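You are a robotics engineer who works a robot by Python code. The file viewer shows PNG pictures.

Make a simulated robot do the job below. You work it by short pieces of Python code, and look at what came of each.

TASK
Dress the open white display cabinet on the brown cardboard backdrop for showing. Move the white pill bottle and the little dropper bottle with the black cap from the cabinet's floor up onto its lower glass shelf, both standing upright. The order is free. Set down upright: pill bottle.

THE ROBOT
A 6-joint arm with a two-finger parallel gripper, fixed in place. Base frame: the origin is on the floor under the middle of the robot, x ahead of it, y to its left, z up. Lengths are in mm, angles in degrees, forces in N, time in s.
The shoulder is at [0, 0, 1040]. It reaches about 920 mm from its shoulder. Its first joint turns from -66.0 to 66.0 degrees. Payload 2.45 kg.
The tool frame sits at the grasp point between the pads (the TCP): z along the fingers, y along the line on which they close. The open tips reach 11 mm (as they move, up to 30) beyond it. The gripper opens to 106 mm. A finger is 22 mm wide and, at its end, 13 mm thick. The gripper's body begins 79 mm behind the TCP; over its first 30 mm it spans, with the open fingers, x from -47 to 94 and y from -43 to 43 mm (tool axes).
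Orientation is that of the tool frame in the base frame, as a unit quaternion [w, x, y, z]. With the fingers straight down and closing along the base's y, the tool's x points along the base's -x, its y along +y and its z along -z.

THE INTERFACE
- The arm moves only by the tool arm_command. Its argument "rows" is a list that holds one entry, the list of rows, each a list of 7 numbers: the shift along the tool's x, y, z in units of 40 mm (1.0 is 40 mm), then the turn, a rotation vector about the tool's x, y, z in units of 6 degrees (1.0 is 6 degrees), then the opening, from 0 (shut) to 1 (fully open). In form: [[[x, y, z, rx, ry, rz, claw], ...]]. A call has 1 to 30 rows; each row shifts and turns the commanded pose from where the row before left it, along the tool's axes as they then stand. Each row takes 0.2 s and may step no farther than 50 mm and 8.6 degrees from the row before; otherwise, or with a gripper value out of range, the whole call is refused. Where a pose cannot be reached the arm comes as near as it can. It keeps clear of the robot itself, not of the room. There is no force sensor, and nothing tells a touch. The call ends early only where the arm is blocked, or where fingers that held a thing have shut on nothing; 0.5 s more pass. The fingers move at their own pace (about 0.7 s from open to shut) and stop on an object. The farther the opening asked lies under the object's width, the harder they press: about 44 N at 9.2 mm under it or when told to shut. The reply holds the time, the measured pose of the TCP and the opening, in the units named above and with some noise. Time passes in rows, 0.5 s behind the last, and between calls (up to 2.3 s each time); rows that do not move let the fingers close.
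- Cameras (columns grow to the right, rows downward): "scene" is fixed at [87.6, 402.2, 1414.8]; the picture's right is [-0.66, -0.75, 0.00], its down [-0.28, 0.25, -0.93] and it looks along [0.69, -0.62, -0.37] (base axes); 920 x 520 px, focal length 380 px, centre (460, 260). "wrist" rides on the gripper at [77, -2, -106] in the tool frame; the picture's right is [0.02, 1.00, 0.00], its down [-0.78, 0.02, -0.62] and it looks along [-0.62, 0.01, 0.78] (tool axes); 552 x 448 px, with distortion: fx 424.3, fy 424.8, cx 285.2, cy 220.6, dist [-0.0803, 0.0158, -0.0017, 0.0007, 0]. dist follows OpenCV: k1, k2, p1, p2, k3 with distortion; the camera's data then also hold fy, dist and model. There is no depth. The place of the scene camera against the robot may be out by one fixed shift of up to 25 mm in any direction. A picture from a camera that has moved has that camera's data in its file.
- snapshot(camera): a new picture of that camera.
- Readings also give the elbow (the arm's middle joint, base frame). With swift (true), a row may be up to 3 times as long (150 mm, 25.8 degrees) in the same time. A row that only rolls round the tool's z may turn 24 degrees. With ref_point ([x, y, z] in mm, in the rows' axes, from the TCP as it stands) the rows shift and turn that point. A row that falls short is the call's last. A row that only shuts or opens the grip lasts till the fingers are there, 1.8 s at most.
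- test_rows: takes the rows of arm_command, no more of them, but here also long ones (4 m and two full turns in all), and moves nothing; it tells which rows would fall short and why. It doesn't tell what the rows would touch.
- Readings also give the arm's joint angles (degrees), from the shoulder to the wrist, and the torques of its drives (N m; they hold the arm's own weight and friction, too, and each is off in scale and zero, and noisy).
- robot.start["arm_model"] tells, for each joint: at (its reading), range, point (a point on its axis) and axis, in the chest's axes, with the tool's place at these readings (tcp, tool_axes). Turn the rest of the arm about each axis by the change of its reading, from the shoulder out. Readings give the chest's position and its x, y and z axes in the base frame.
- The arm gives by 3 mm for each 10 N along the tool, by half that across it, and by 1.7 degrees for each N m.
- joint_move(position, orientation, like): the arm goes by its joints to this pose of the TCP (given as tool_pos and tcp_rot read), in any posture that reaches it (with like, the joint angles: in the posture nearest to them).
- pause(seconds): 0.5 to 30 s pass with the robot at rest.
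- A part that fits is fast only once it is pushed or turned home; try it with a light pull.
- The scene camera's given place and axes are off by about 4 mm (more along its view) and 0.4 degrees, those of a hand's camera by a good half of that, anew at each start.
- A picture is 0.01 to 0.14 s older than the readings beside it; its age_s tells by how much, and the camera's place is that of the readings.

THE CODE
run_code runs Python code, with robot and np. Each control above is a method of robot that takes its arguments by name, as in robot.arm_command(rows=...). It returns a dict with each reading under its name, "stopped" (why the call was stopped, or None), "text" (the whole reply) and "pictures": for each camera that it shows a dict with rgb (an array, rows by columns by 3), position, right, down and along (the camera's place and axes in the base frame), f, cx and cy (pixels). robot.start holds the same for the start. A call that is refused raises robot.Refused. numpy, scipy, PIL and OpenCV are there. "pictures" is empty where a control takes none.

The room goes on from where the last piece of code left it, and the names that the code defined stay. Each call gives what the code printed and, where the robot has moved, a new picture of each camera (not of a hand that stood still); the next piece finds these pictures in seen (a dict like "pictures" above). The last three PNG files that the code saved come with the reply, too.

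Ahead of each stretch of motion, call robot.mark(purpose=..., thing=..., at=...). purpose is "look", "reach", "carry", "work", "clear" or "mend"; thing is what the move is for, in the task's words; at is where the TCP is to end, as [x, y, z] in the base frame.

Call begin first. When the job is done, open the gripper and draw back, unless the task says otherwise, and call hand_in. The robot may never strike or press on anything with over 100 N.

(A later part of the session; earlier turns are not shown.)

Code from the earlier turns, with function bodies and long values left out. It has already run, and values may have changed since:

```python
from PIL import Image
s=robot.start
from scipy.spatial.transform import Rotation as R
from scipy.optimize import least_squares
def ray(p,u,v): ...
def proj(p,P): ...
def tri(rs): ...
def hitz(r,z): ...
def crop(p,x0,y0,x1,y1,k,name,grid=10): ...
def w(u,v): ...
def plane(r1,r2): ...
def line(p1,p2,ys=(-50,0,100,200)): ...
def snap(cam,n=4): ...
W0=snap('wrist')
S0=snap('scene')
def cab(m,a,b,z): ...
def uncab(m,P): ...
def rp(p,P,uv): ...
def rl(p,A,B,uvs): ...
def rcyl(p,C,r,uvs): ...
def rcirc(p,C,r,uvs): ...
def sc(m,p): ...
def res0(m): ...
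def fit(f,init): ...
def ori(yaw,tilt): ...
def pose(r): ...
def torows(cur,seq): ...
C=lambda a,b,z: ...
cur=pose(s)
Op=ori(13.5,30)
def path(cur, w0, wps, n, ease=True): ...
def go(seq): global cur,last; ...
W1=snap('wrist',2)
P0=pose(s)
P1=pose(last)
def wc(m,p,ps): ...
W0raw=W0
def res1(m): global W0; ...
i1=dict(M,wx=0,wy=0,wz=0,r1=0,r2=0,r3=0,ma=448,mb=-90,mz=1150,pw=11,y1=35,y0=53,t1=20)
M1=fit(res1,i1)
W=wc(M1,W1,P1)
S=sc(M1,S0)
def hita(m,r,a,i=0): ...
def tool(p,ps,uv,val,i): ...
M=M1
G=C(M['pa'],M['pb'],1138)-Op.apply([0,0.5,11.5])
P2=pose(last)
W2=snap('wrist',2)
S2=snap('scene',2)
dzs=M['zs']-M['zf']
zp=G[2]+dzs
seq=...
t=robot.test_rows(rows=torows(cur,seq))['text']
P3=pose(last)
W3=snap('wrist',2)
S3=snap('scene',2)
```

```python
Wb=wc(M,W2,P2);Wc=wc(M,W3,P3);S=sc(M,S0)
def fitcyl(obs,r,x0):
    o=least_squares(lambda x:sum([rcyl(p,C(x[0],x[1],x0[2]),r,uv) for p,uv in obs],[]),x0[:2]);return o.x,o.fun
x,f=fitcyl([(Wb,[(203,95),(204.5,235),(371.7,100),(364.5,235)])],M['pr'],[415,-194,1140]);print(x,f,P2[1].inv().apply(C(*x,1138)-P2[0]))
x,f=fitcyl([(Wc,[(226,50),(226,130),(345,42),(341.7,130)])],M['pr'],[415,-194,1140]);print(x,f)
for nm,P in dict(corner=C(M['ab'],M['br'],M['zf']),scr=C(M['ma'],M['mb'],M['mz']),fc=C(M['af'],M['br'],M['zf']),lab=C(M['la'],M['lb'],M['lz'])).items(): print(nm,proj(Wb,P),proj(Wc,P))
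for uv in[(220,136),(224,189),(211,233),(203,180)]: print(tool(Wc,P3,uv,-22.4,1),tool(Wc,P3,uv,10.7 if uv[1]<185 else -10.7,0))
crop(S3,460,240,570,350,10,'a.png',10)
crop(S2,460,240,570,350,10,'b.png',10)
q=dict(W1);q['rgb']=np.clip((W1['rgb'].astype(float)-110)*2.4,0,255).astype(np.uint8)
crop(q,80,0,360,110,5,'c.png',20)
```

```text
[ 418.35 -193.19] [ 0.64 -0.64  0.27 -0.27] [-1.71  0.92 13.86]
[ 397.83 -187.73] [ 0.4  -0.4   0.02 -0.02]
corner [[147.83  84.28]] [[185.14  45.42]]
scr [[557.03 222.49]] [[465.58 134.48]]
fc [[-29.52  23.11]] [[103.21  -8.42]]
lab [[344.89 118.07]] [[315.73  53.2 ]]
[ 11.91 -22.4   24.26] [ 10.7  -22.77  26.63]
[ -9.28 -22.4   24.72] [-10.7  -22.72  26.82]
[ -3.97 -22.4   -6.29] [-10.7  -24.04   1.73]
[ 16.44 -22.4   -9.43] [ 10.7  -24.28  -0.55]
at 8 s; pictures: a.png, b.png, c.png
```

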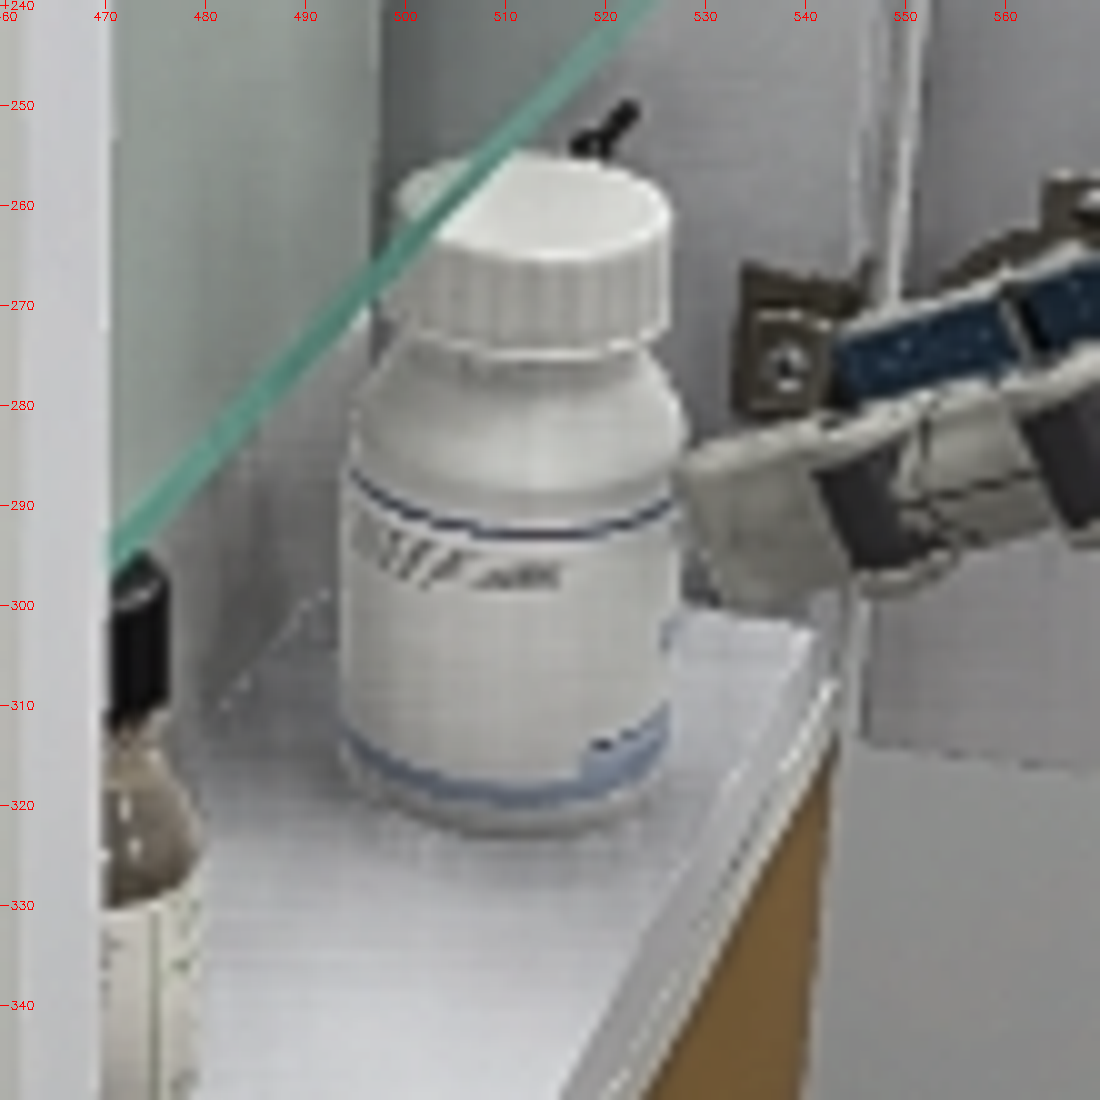

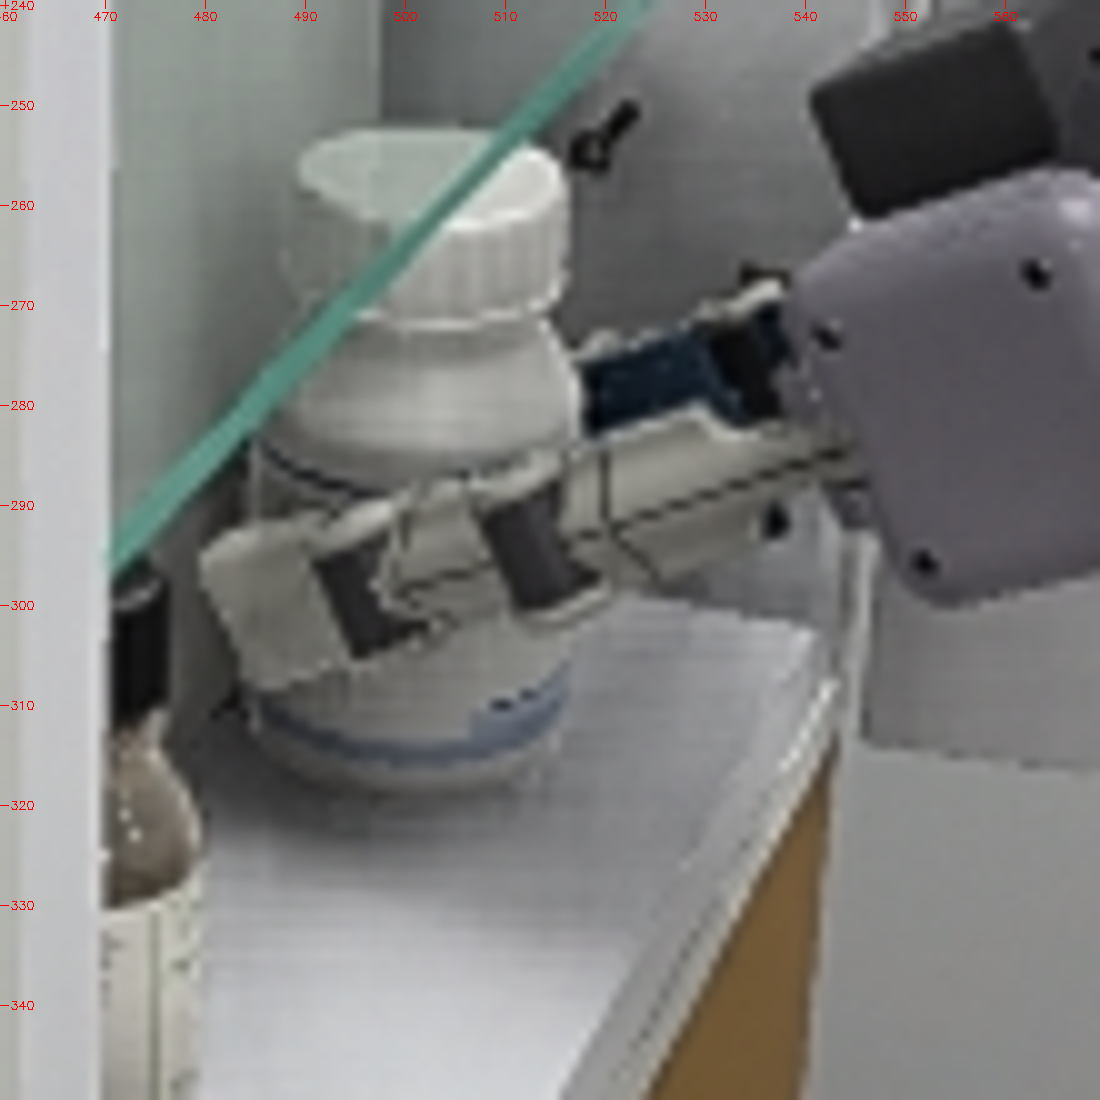

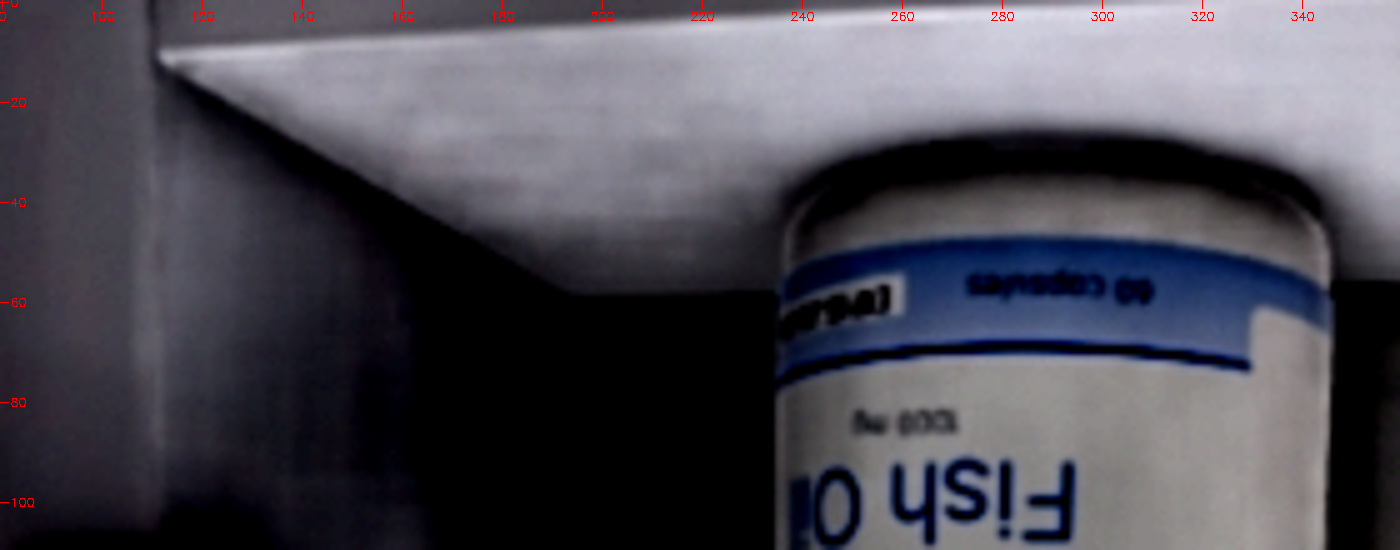

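```python
x,f=fitcyl([(Wc,[(226,50),(226,130),(345,42),(341.7,130)]),(S,[(493.5,300),(527.7,292)])],M['pr'],[415,-194,1140]);print(x,f)
G=C(x[0],x[1],1137)-Op.apply([0,0.5,3.5]);print(uncab(M,G))
seq=path(cur,70,[(G,Op,70)],8)+[(G,Op,70),(G,Op,36)]
robot.mark(purpose='mend',thing='white pill bottle',at=[float(v) for v in G])
go(seq)
P4=pose(last);W4=snap('wrist',2);S4=snap('scene',2)
crop(W4,0,0,552,448,3,'a.png',20)
crop(S4,460,240,570,350,10,'b.png',10)
```

```text
[ 398.18 -187.78] [ 0.51 -0.29  0.11  0.08  0.18 -0.03]
[ 395.11 -187.74 1138.75]
t: 9.9
tool_pos: [437.4, -12.9, 1139.7]
tcp_rot: [0.498, -0.101, 0.859, 0.057]
width: 50.8
joint angles: [13.4, -23.7, 0.0, 104.7, 38.1, 39.3, -45.5]
joint torques: [0.44, -6.08, 1.53, -10.28, 0.6, -1.07, -0.15]
elbow: [-122.3, 28.3, 1327.0]
joints allow a turn about the tool's z of: [210.0, -120.0]
chest position: [0.2, -0.3, 1039.7]
chest axes: [[1.0, 0.0, 0.0], [0.0, 1.0, 0.0], [0.0, 0.0, 1.0]]
cab [ 395.4  -187.46 1139.7 ] err [0.16 0.38 0.95] [ 0.23 -0.19 -0.04] None
at 10 s; pictures: scene, wrist, a.png, b.png
```

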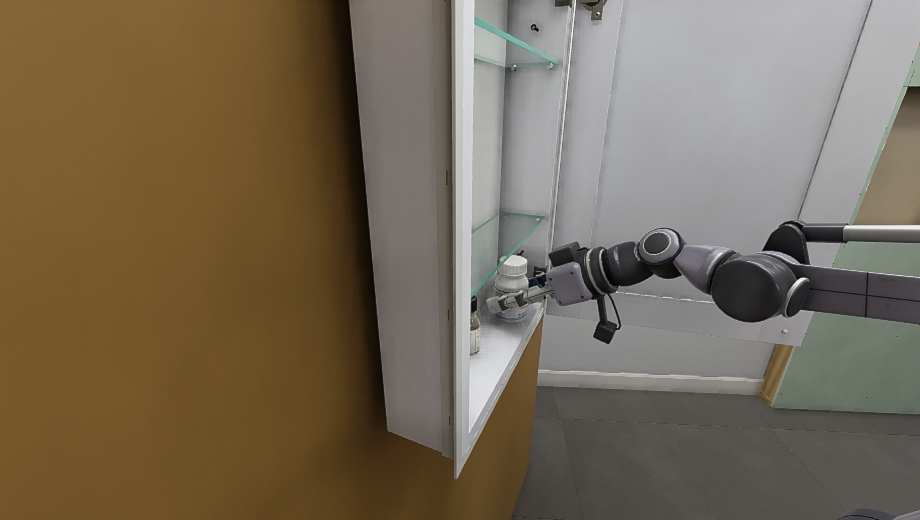

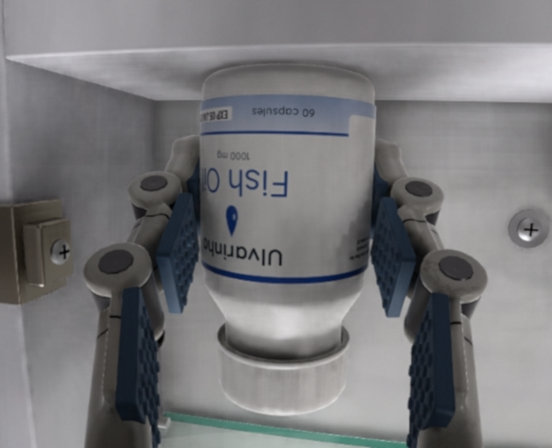

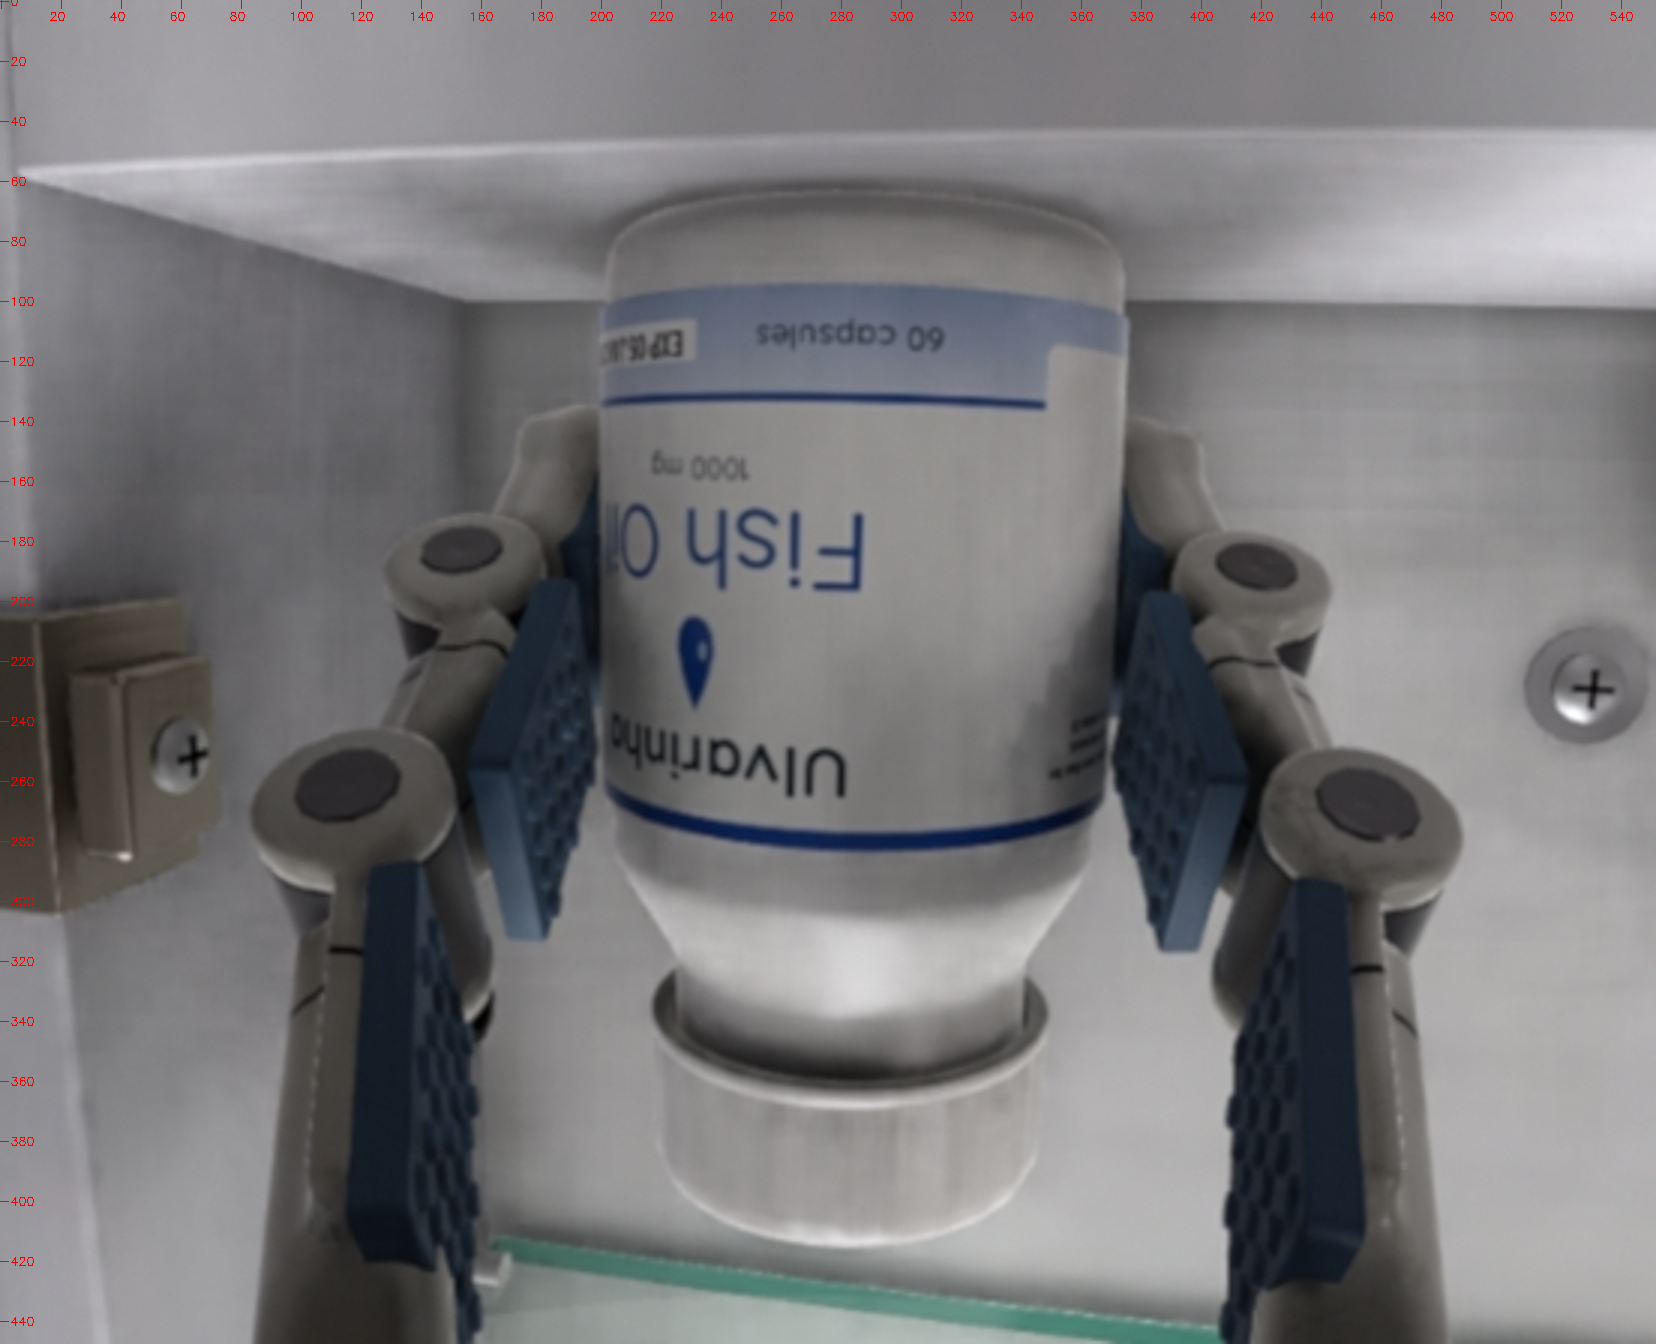

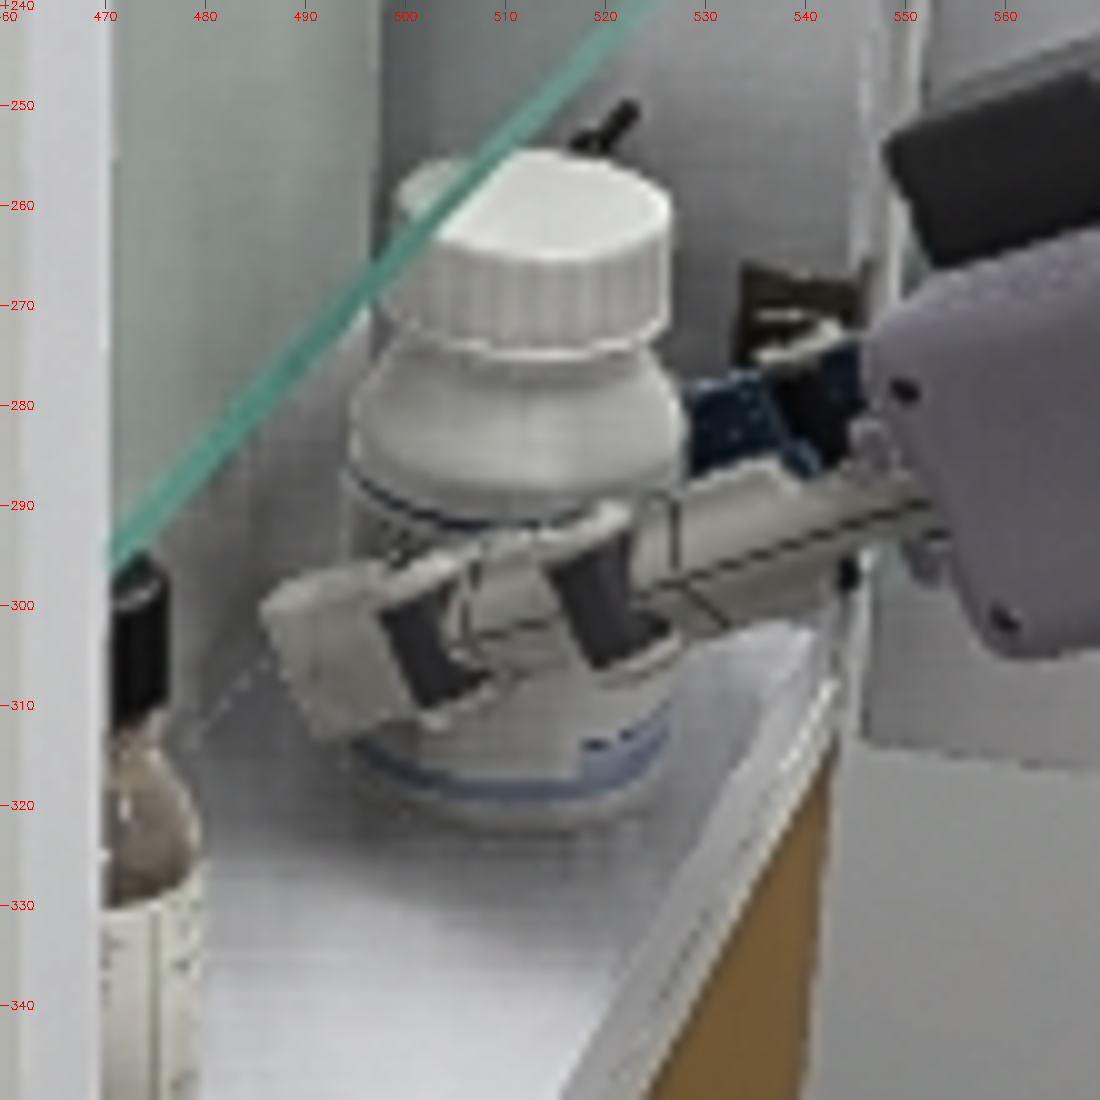

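```python
zp=P4[0][2]+dzs
robot.mark(purpose='carry',thing='white pill bottle',at=[float(v) for v in C(404,-171,zp)])
go(path(cur,36,[(C(393,-186,1150),Op,36),(C(388,-184,1156),Op,36)],4))
P5=pose(last);W5=snap('wrist',2);S5=snap('scene',2)
Image.fromarray(np.stack([W4['rgb'][...,1],W5['rgb'][...,1],W5['rgb'][...,1]],-1)).resize((1104,896)).save('a.png')
crop(S5,460,230,570,340,10,'b.png',10)
```

```text
t: 11.1
tool_pos: [427.8, -12.4, 1156.1]
tcp_rot: [0.498, -0.102, 0.859, 0.058]
width: 50.8
joint angles: [13.6, -26.3, 0.0, 100.0, 38.2, 39.4, -45.6]
joint torques: [0.71, -4.87, 1.49, -10.92, 0.75, -1.29, -0.11]
elbow: [-133.1, 28.7, 1318.3]
joints allow a turn about the tool's z of: [210.0, -120.0]
chest position: [0.2, -0.3, 1039.7]
chest axes: [[1.0, 0.0, 0.0], [0.0, 1.0, 0.0], [0.0, 0.0, 1.0]]
cab [ 386.81 -183.15 1156.1 ] err [-1.43  0.31  0.1 ] [ 0.07 -0.19 -0.09] None
at 11 s; pictures: scene, wrist, a.png, b.png
```

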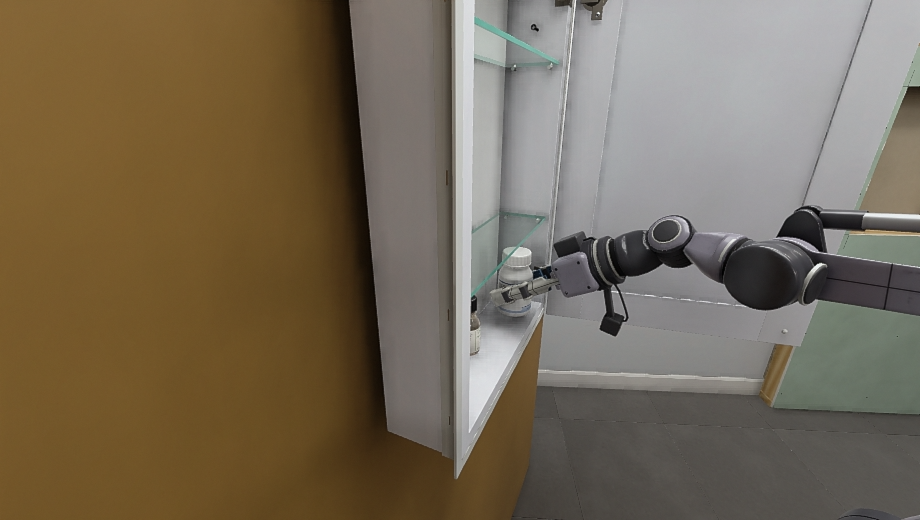

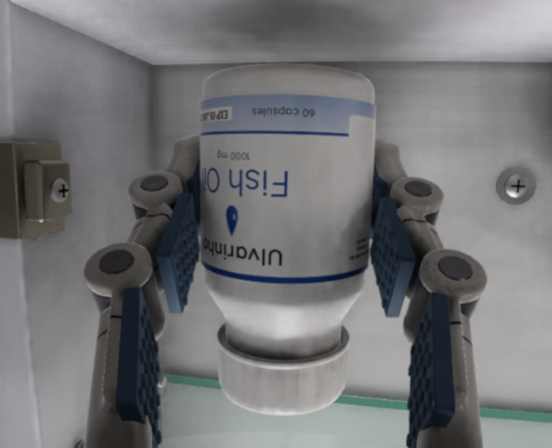

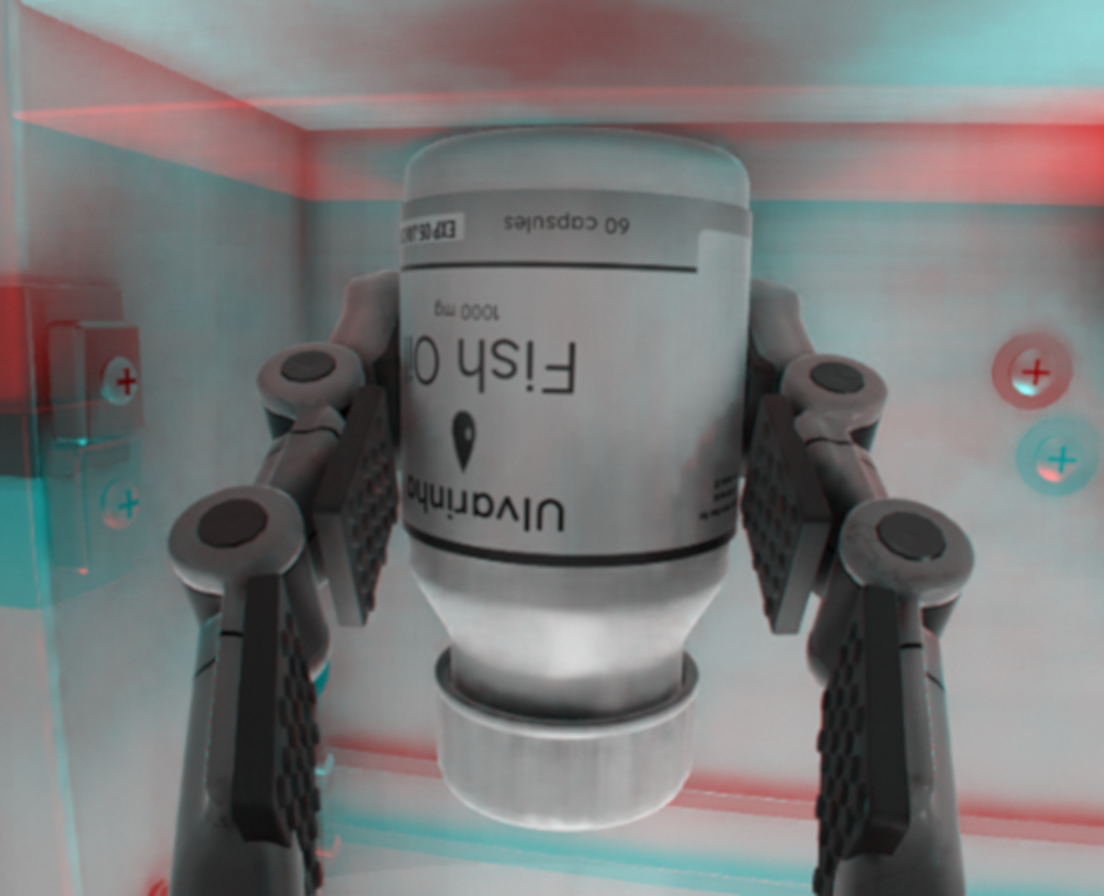

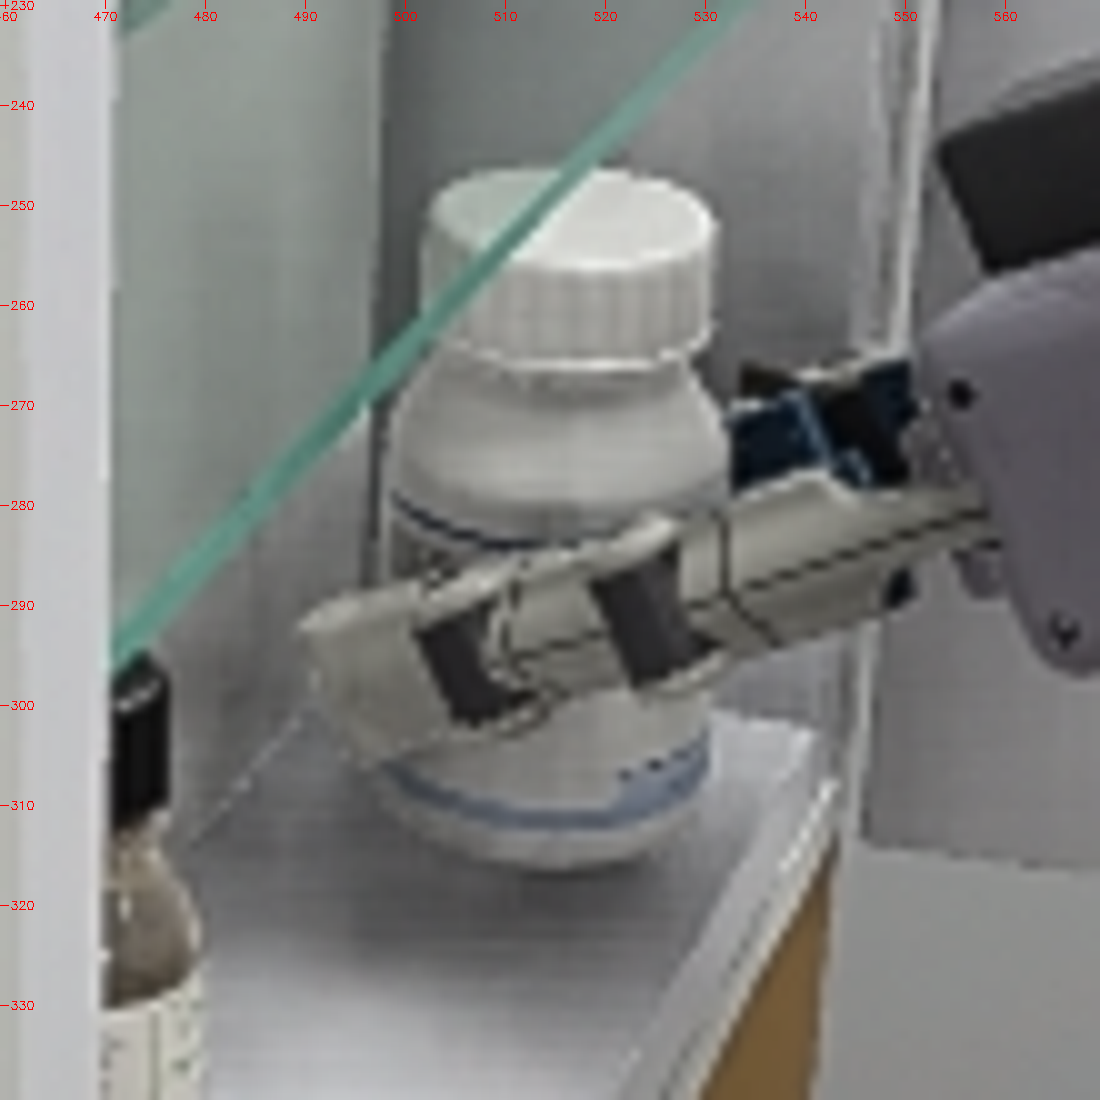

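```python
seq=path(cur,36,[(C(346,-177,1168),Op,36),(C(322,-172,1205),Op,36),(C(322,-169,1277),Op,36),(C(346,-169,1310),Op,36),(C(385,-170,1308),Op,36),(C(403,-171,zp+6),Op,36)],22)
t=robot.test_rows(rows=torows(cur,seq))['text'];print(t)
assert 'every row' in t
robot.mark(purpose='carry',thing='white pill bottle',at=[float(v) for v in C(403,-171,zp)])
go(seq)
P6=pose(last);W6=snap('wrist',2);S6=snap('scene',2)
crop(W6,0,0,552,448,3,'a.png',20)
crop(S6,450,150,600,300,8,'b.png',10)
Wd=wc(M,W6,P6)
for b in(-250,-220,-130,-110): print(b,proj(Wd,[C(M['asf'],b,M['zs']),C(M['asf'],b,M['zs']-M['ts']),C(M['ab'],b,M['zs'])]).ravel())
```

```text
every row is in reach
t: 16.0
tool_pos: [437.5, 6.2, 1299.9]
tcp_rot: [0.496, -0.101, 0.861, 0.059]
width: 50.8
joint angles: [8.9, -23.4, 0.0, 72.5, 33.3, 36.8, -39.4]
joint torques: [0.17, -5.73, 1.57, -10.41, 0.53, -1.46, -0.09]
elbow: [-124.7, 18.0, 1324.5]
joints allow a turn about the tool's z of: [210.0, -130.0]
chest position: [0.2, -0.3, 1039.7]
chest axes: [[1.0, 0.0, 0.0], [0.0, 1.0, 0.0], [0.0, 0.0, 1.0]]
cab [ 403.17 -170.01 1299.9 ] err [-0.25  0.98  1.7 ] [0.02 0.1  0.11] None
-250 [-47.8   26.63 -48.51  10.11 117.28  79.95]
-220 [ 54.03  18.55  53.74   0.86 183.94  78.37]
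-130 [462.91   2.04 463.98 -18.96 413.21  76.85]
-110 [569.59   2.09 571.12 -19.44 468.73  77.38]
at 16 s; pictures: scene, wrist, a.png, b.png
```

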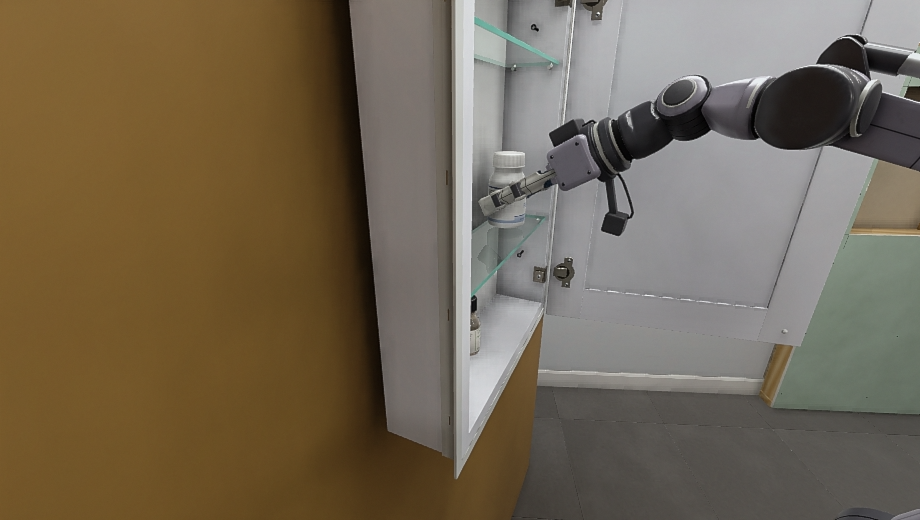

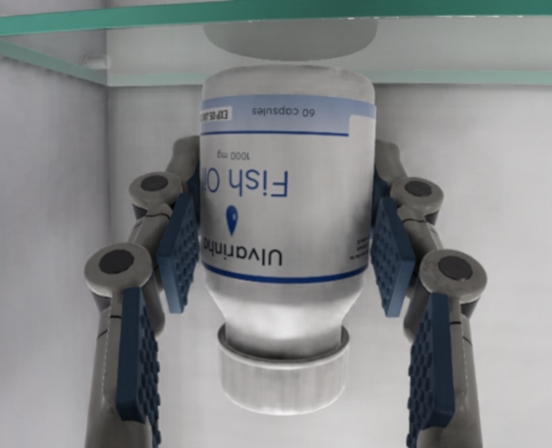

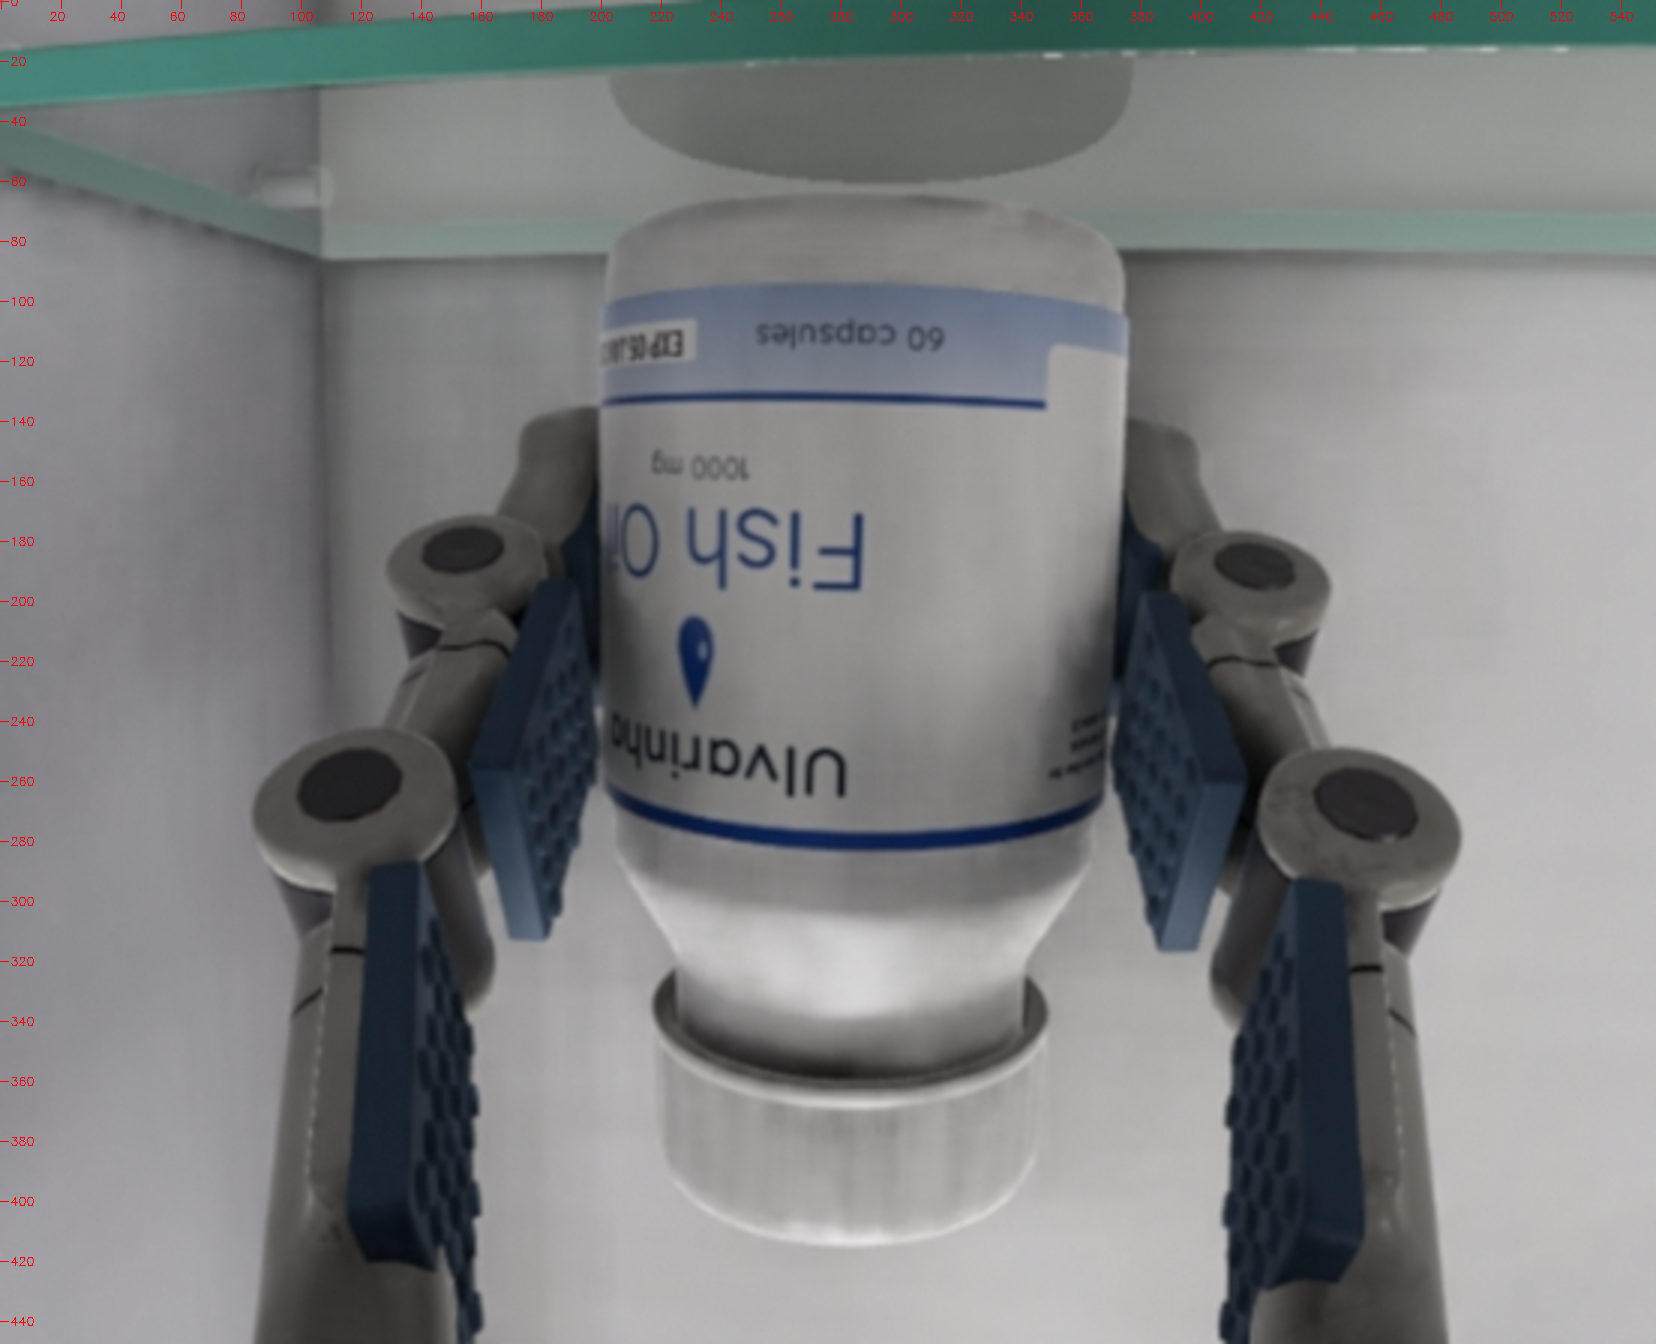

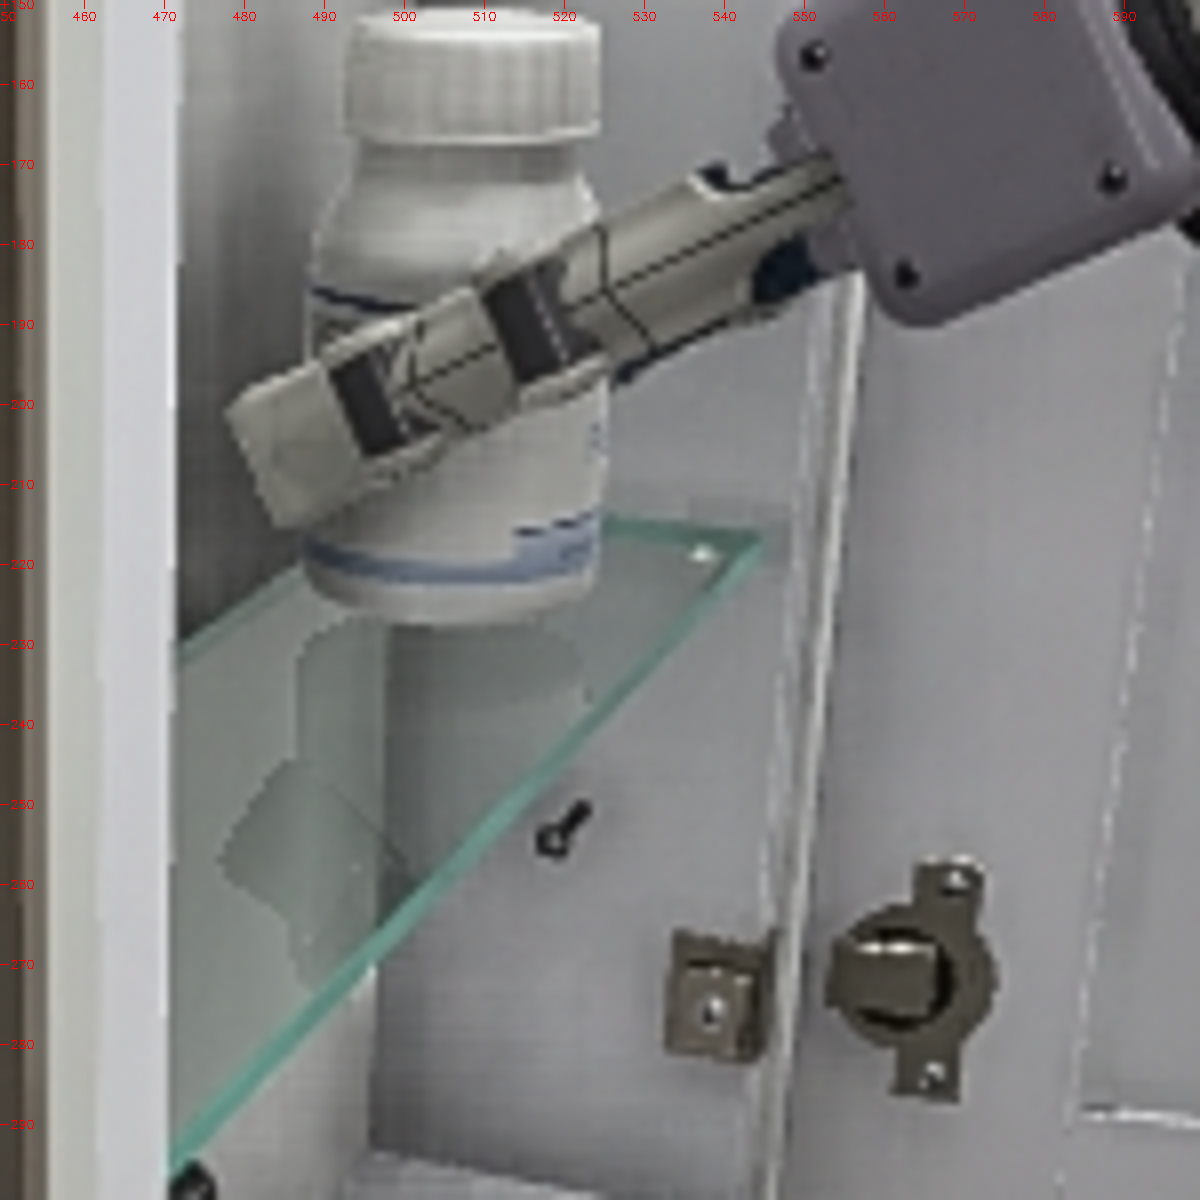

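```python
We=wc(M,W4,P4)
print('floor front',[hita(M,ray(We,*uv),M['af']) for uv in[(20,54.5),(200,47.5),(500,42.5)]])
print('floor back',[hita(M,ray(We,*uv),M['ab']) for uv in[(170,100),(400,99.7),(540,102)]])
print('shelf front',[hita(M,ray(Wd,*uv),M['asf']) for uv in[(54,31.7),(250,21),(463,16)]])
print('shelf back',[hita(M,ray(Wd,*uv),M['ab']-1) for uv in[(184,84.5),(413,82.7),(540,84.3)]])
print(P4[0][2],P6[0][2])
x,f=fitcyl([(Wd,[(199.3,110),(201,255),(376,112),(368,255)])],M['pr'],[415,-174,1290]);print(x,f)
```

```text
floor front [array([ 363.02, -250.73, 1100.58]), array([ 363.02, -202.99, 1100.7 ]), array([ 363.02, -139.2 , 1100.22])]
floor back [array([ 446.33, -248.29, 1101.29]), array([ 446.33, -151.1 , 1100.89]), array([ 446.33,  -97.72, 1100.68])]
shelf front [array([ 369.47, -220.06, 1255.83]), array([ 369.47, -172.73, 1255.7 ]), array([ 369.47, -129.84, 1255.52])]
shelf back [array([ 445.33, -219.52, 1255.45]), array([ 445.33, -130.07, 1255.15]), array([ 445.33,  -85.03, 1255.07])]
1139.7 1299.9
[ 409.24 -170.81] [ 0.6  -0.6   0.33 -0.33]
at 16 s; pictures: none, as the robot has not moved
```

```python
dzs=154.8
E=cur[0]+[0,0,-6]
robot.mark(purpose='carry',thing='white pill bottle',at=[float(v) for v in E])
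go(path(cur,36,[(E,Op,36)],3))
W7=snap('wrist',1);P7=pose(last)
crop(W7,100,0,460,150,4,'a.png',20)
if last['tool_pos'][2]<1295.6:
    robot.mark(purpose='clear',thing='white pill bottle',at=[float(v) for v in C(326,-157,1312)])
    go([(E,Op,72)])
```

```text
t: 16.8
tool_pos: [438.7, 6.5, 1295.9]
tcp_rot: [0.498, -0.101, 0.859, 0.059]
width: 50.8
joint angles: [9.1, -23.8, 0.0, 73.5, 33.7, 36.7, -39.7]
joint torques: [0.98, -6.91, 1.58, -8.86, -0.12, -0.55, -0.12]
elbow: [-122.5, 20.6, 1325.9]
joints allow a turn about the tool's z of: [210.0, -130.0]
chest position: [0.2, -0.3, 1039.7]
chest axes: [[1.0, 0.0, 0.0], [0.0, 1.0, 0.0], [0.0, 0.0, 1.0]]
cab [ 404.39 -170.21 1295.9 ] err [0.95 1.28 3.7 ] [ 0.03 -0.21  0.07] None
at 17 s; pictures: scene, wrist, a.png
```

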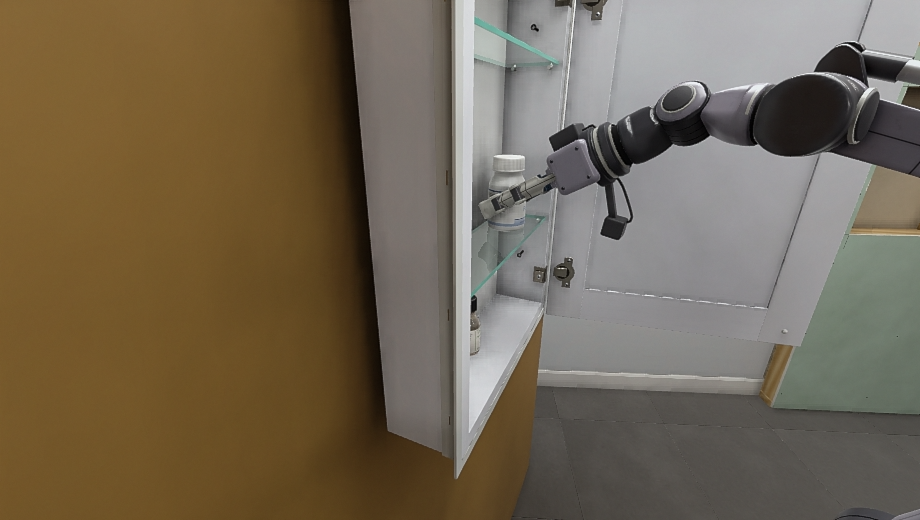

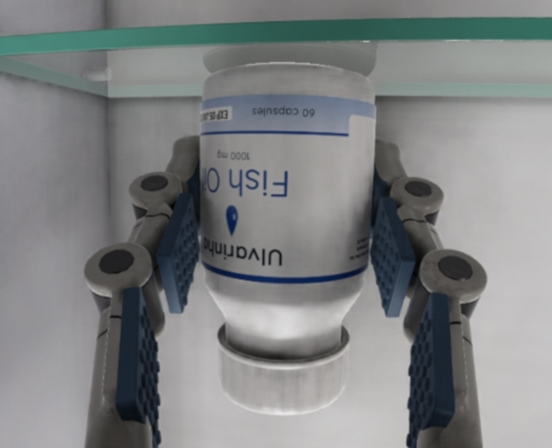

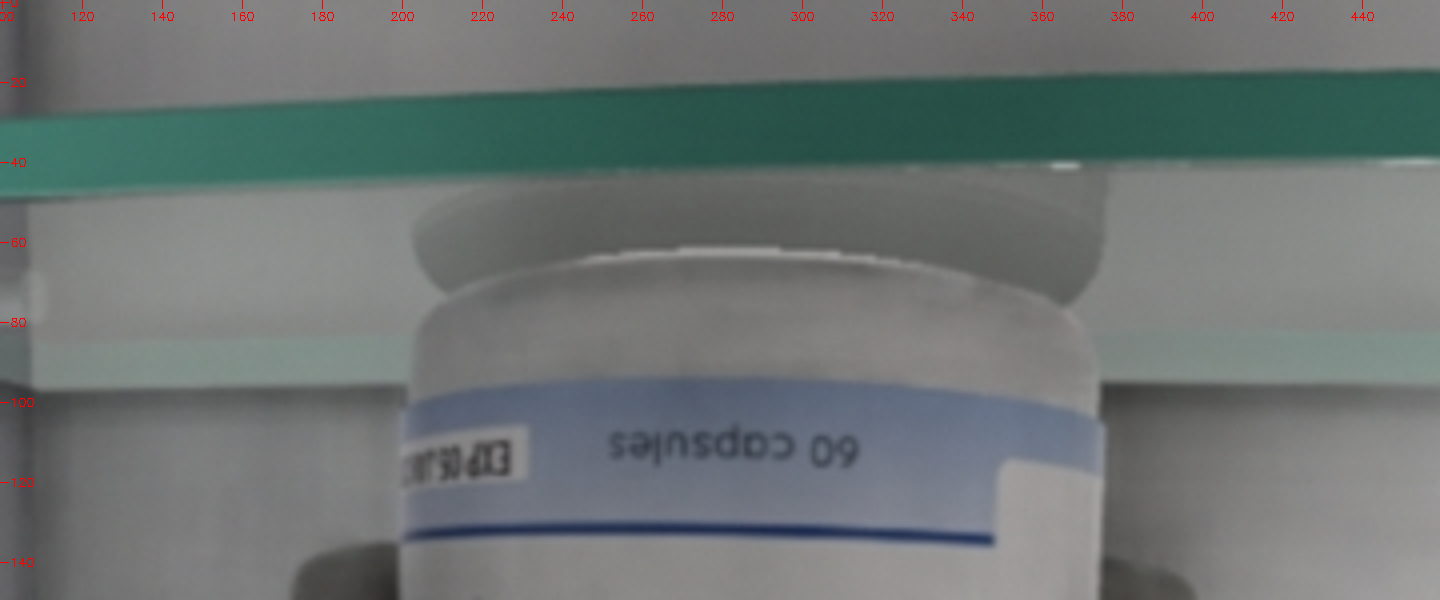

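```python
Od=ori(M['yaw'],30)
Gd=C(412,M['db'],1132.5);Pre=Gd-Od.apply([0,0,70]);print(uncab(M,Pre))
full=path(cur,72,[(C(368,-164.5,1299),Op,72),(C(334,-157,1295),Op,72),(C(320,-135,1255),ori(16.5,30),66),(C(326,-97,1200),ori(21,30),57),(Pre,Od,54)],20)
print(np.array([uncab(M,q[0]) for q in full]))
t=robot.test_rows(rows=torows(cur,full))['text'];print(t)
assert 'every row' in t
robot.mark(purpose='clear',thing='white pill bottle',at=[float(v) for v in C(330,-157,1300)])
go([(E,Op,72)]+path(cur,72,[(C(330,-157,1300),Op,72)],6))
P8=pose(last);W8=snap('wrist',2)
crop(W8,0,0,552,448,2,'c.png',20)
seq=path(cur,72,[(C(321,-132,1252),ori(16.5,30),66),(C(327,-97,1200),ori(21,30),57),(Pre,Od,54)],11)
assert 'every row' in robot.test_rows(rows=torows(cur,seq))['text']
robot.mark(purpose='reach',thing='dropper bottle with the black cap',at=[float(v) for v in Gd])
go(seq)
P9=pose(last);W9=snap('wrist',2);S9=snap('scene',2)
crop(W9,0,0,552,448,3,'a.png',20)
```

```text
[ 351.38  -75.68 1167.5 ]
[[ 399.16 -170.35 1293.51]
 [ 393.28 -169.32 1295.28]
 [ 385.42 -167.88 1297.17]
 [ 375.7  -166.03 1298.63]
 [ 364.09 -163.76 1298.94]
 [ 349.19 -161.23 1297.89]
 [ 335.84 -157.91 1295.63]
 [ 328.58 -152.64 1289.09]
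 [ 322.86 -145.   1274.1 ]
 [ 320.06 -136.4  1257.38]
 [ 320.29 -127.58 1243.45]
 [ 321.33 -118.1  1229.81]
 [ 322.95 -108.87 1216.94]
 [ 324.92 -100.64 1205.33]
 [ 327.5   -93.85 1195.28]
 [ 332.51  -88.18 1186.75]
 [ 338.48  -83.57 1179.71]
 [ 344.05  -79.97 1174.17]
 [ 348.46  -77.35 1170.11]
 [ 351.38  -75.68 1167.5 ]]
every row is in reach
t: 18.9
tool_pos: [366.5, -10.6, 1300.8]
tcp_rot: [0.495, -0.102, 0.861, 0.056]
width: 72.0
joint angles: [17.4, -34.8, 0.0, 65.6, 41.2, 42.0, -49.9]
joint torques: [0.69, -3.78, 1.56, -10.03, 0.72, -1.04, -0.14]
elbow: [-170.2, 49.8, 1295.3]
joints allow a turn about the tool's z of: [220.0, -120.0]
chest position: [0.2, -0.3, 1039.7]
chest axes: [[1.0, 0.0, 0.0], [0.0, 1.0, 0.0], [0.0, 0.0, 1.0]]
cab [ 331.4  -156.88 1300.8 ] err [1.23 0.67 0.8 ] [ 0.25  0.24 -0.16] None
t: 21.6
tool_pos: [353.0, 73.5, 1169.6]
tcp_rot: [0.489, -0.178, 0.848, 0.102]
width: 54.5
joint angles: [1.9, -43.4, 0.0, 86.9, 36.6, 38.6, -43.6]
joint torques: [0.38, -2.36, 1.51, -10.54, 0.52, -1.18, -0.05]
elbow: [-215.4, 6.8, 1265.5]
joints allow a turn about the tool's z of: [210.0, -130.0]
chest position: [0.2, -0.3, 1039.7]
chest axes: [[1.0, 0.0, 0.0], [0.0, 1.0, 0.0], [0.0, 0.0, 1.0]]
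cab [ 352.8   -74.44 1169.6 ] err [0.81 1.71 2.1 ] [ 0.03  0.07 -0.05] None
at 22 s; pictures: scene, wrist, c.png, a.png
```

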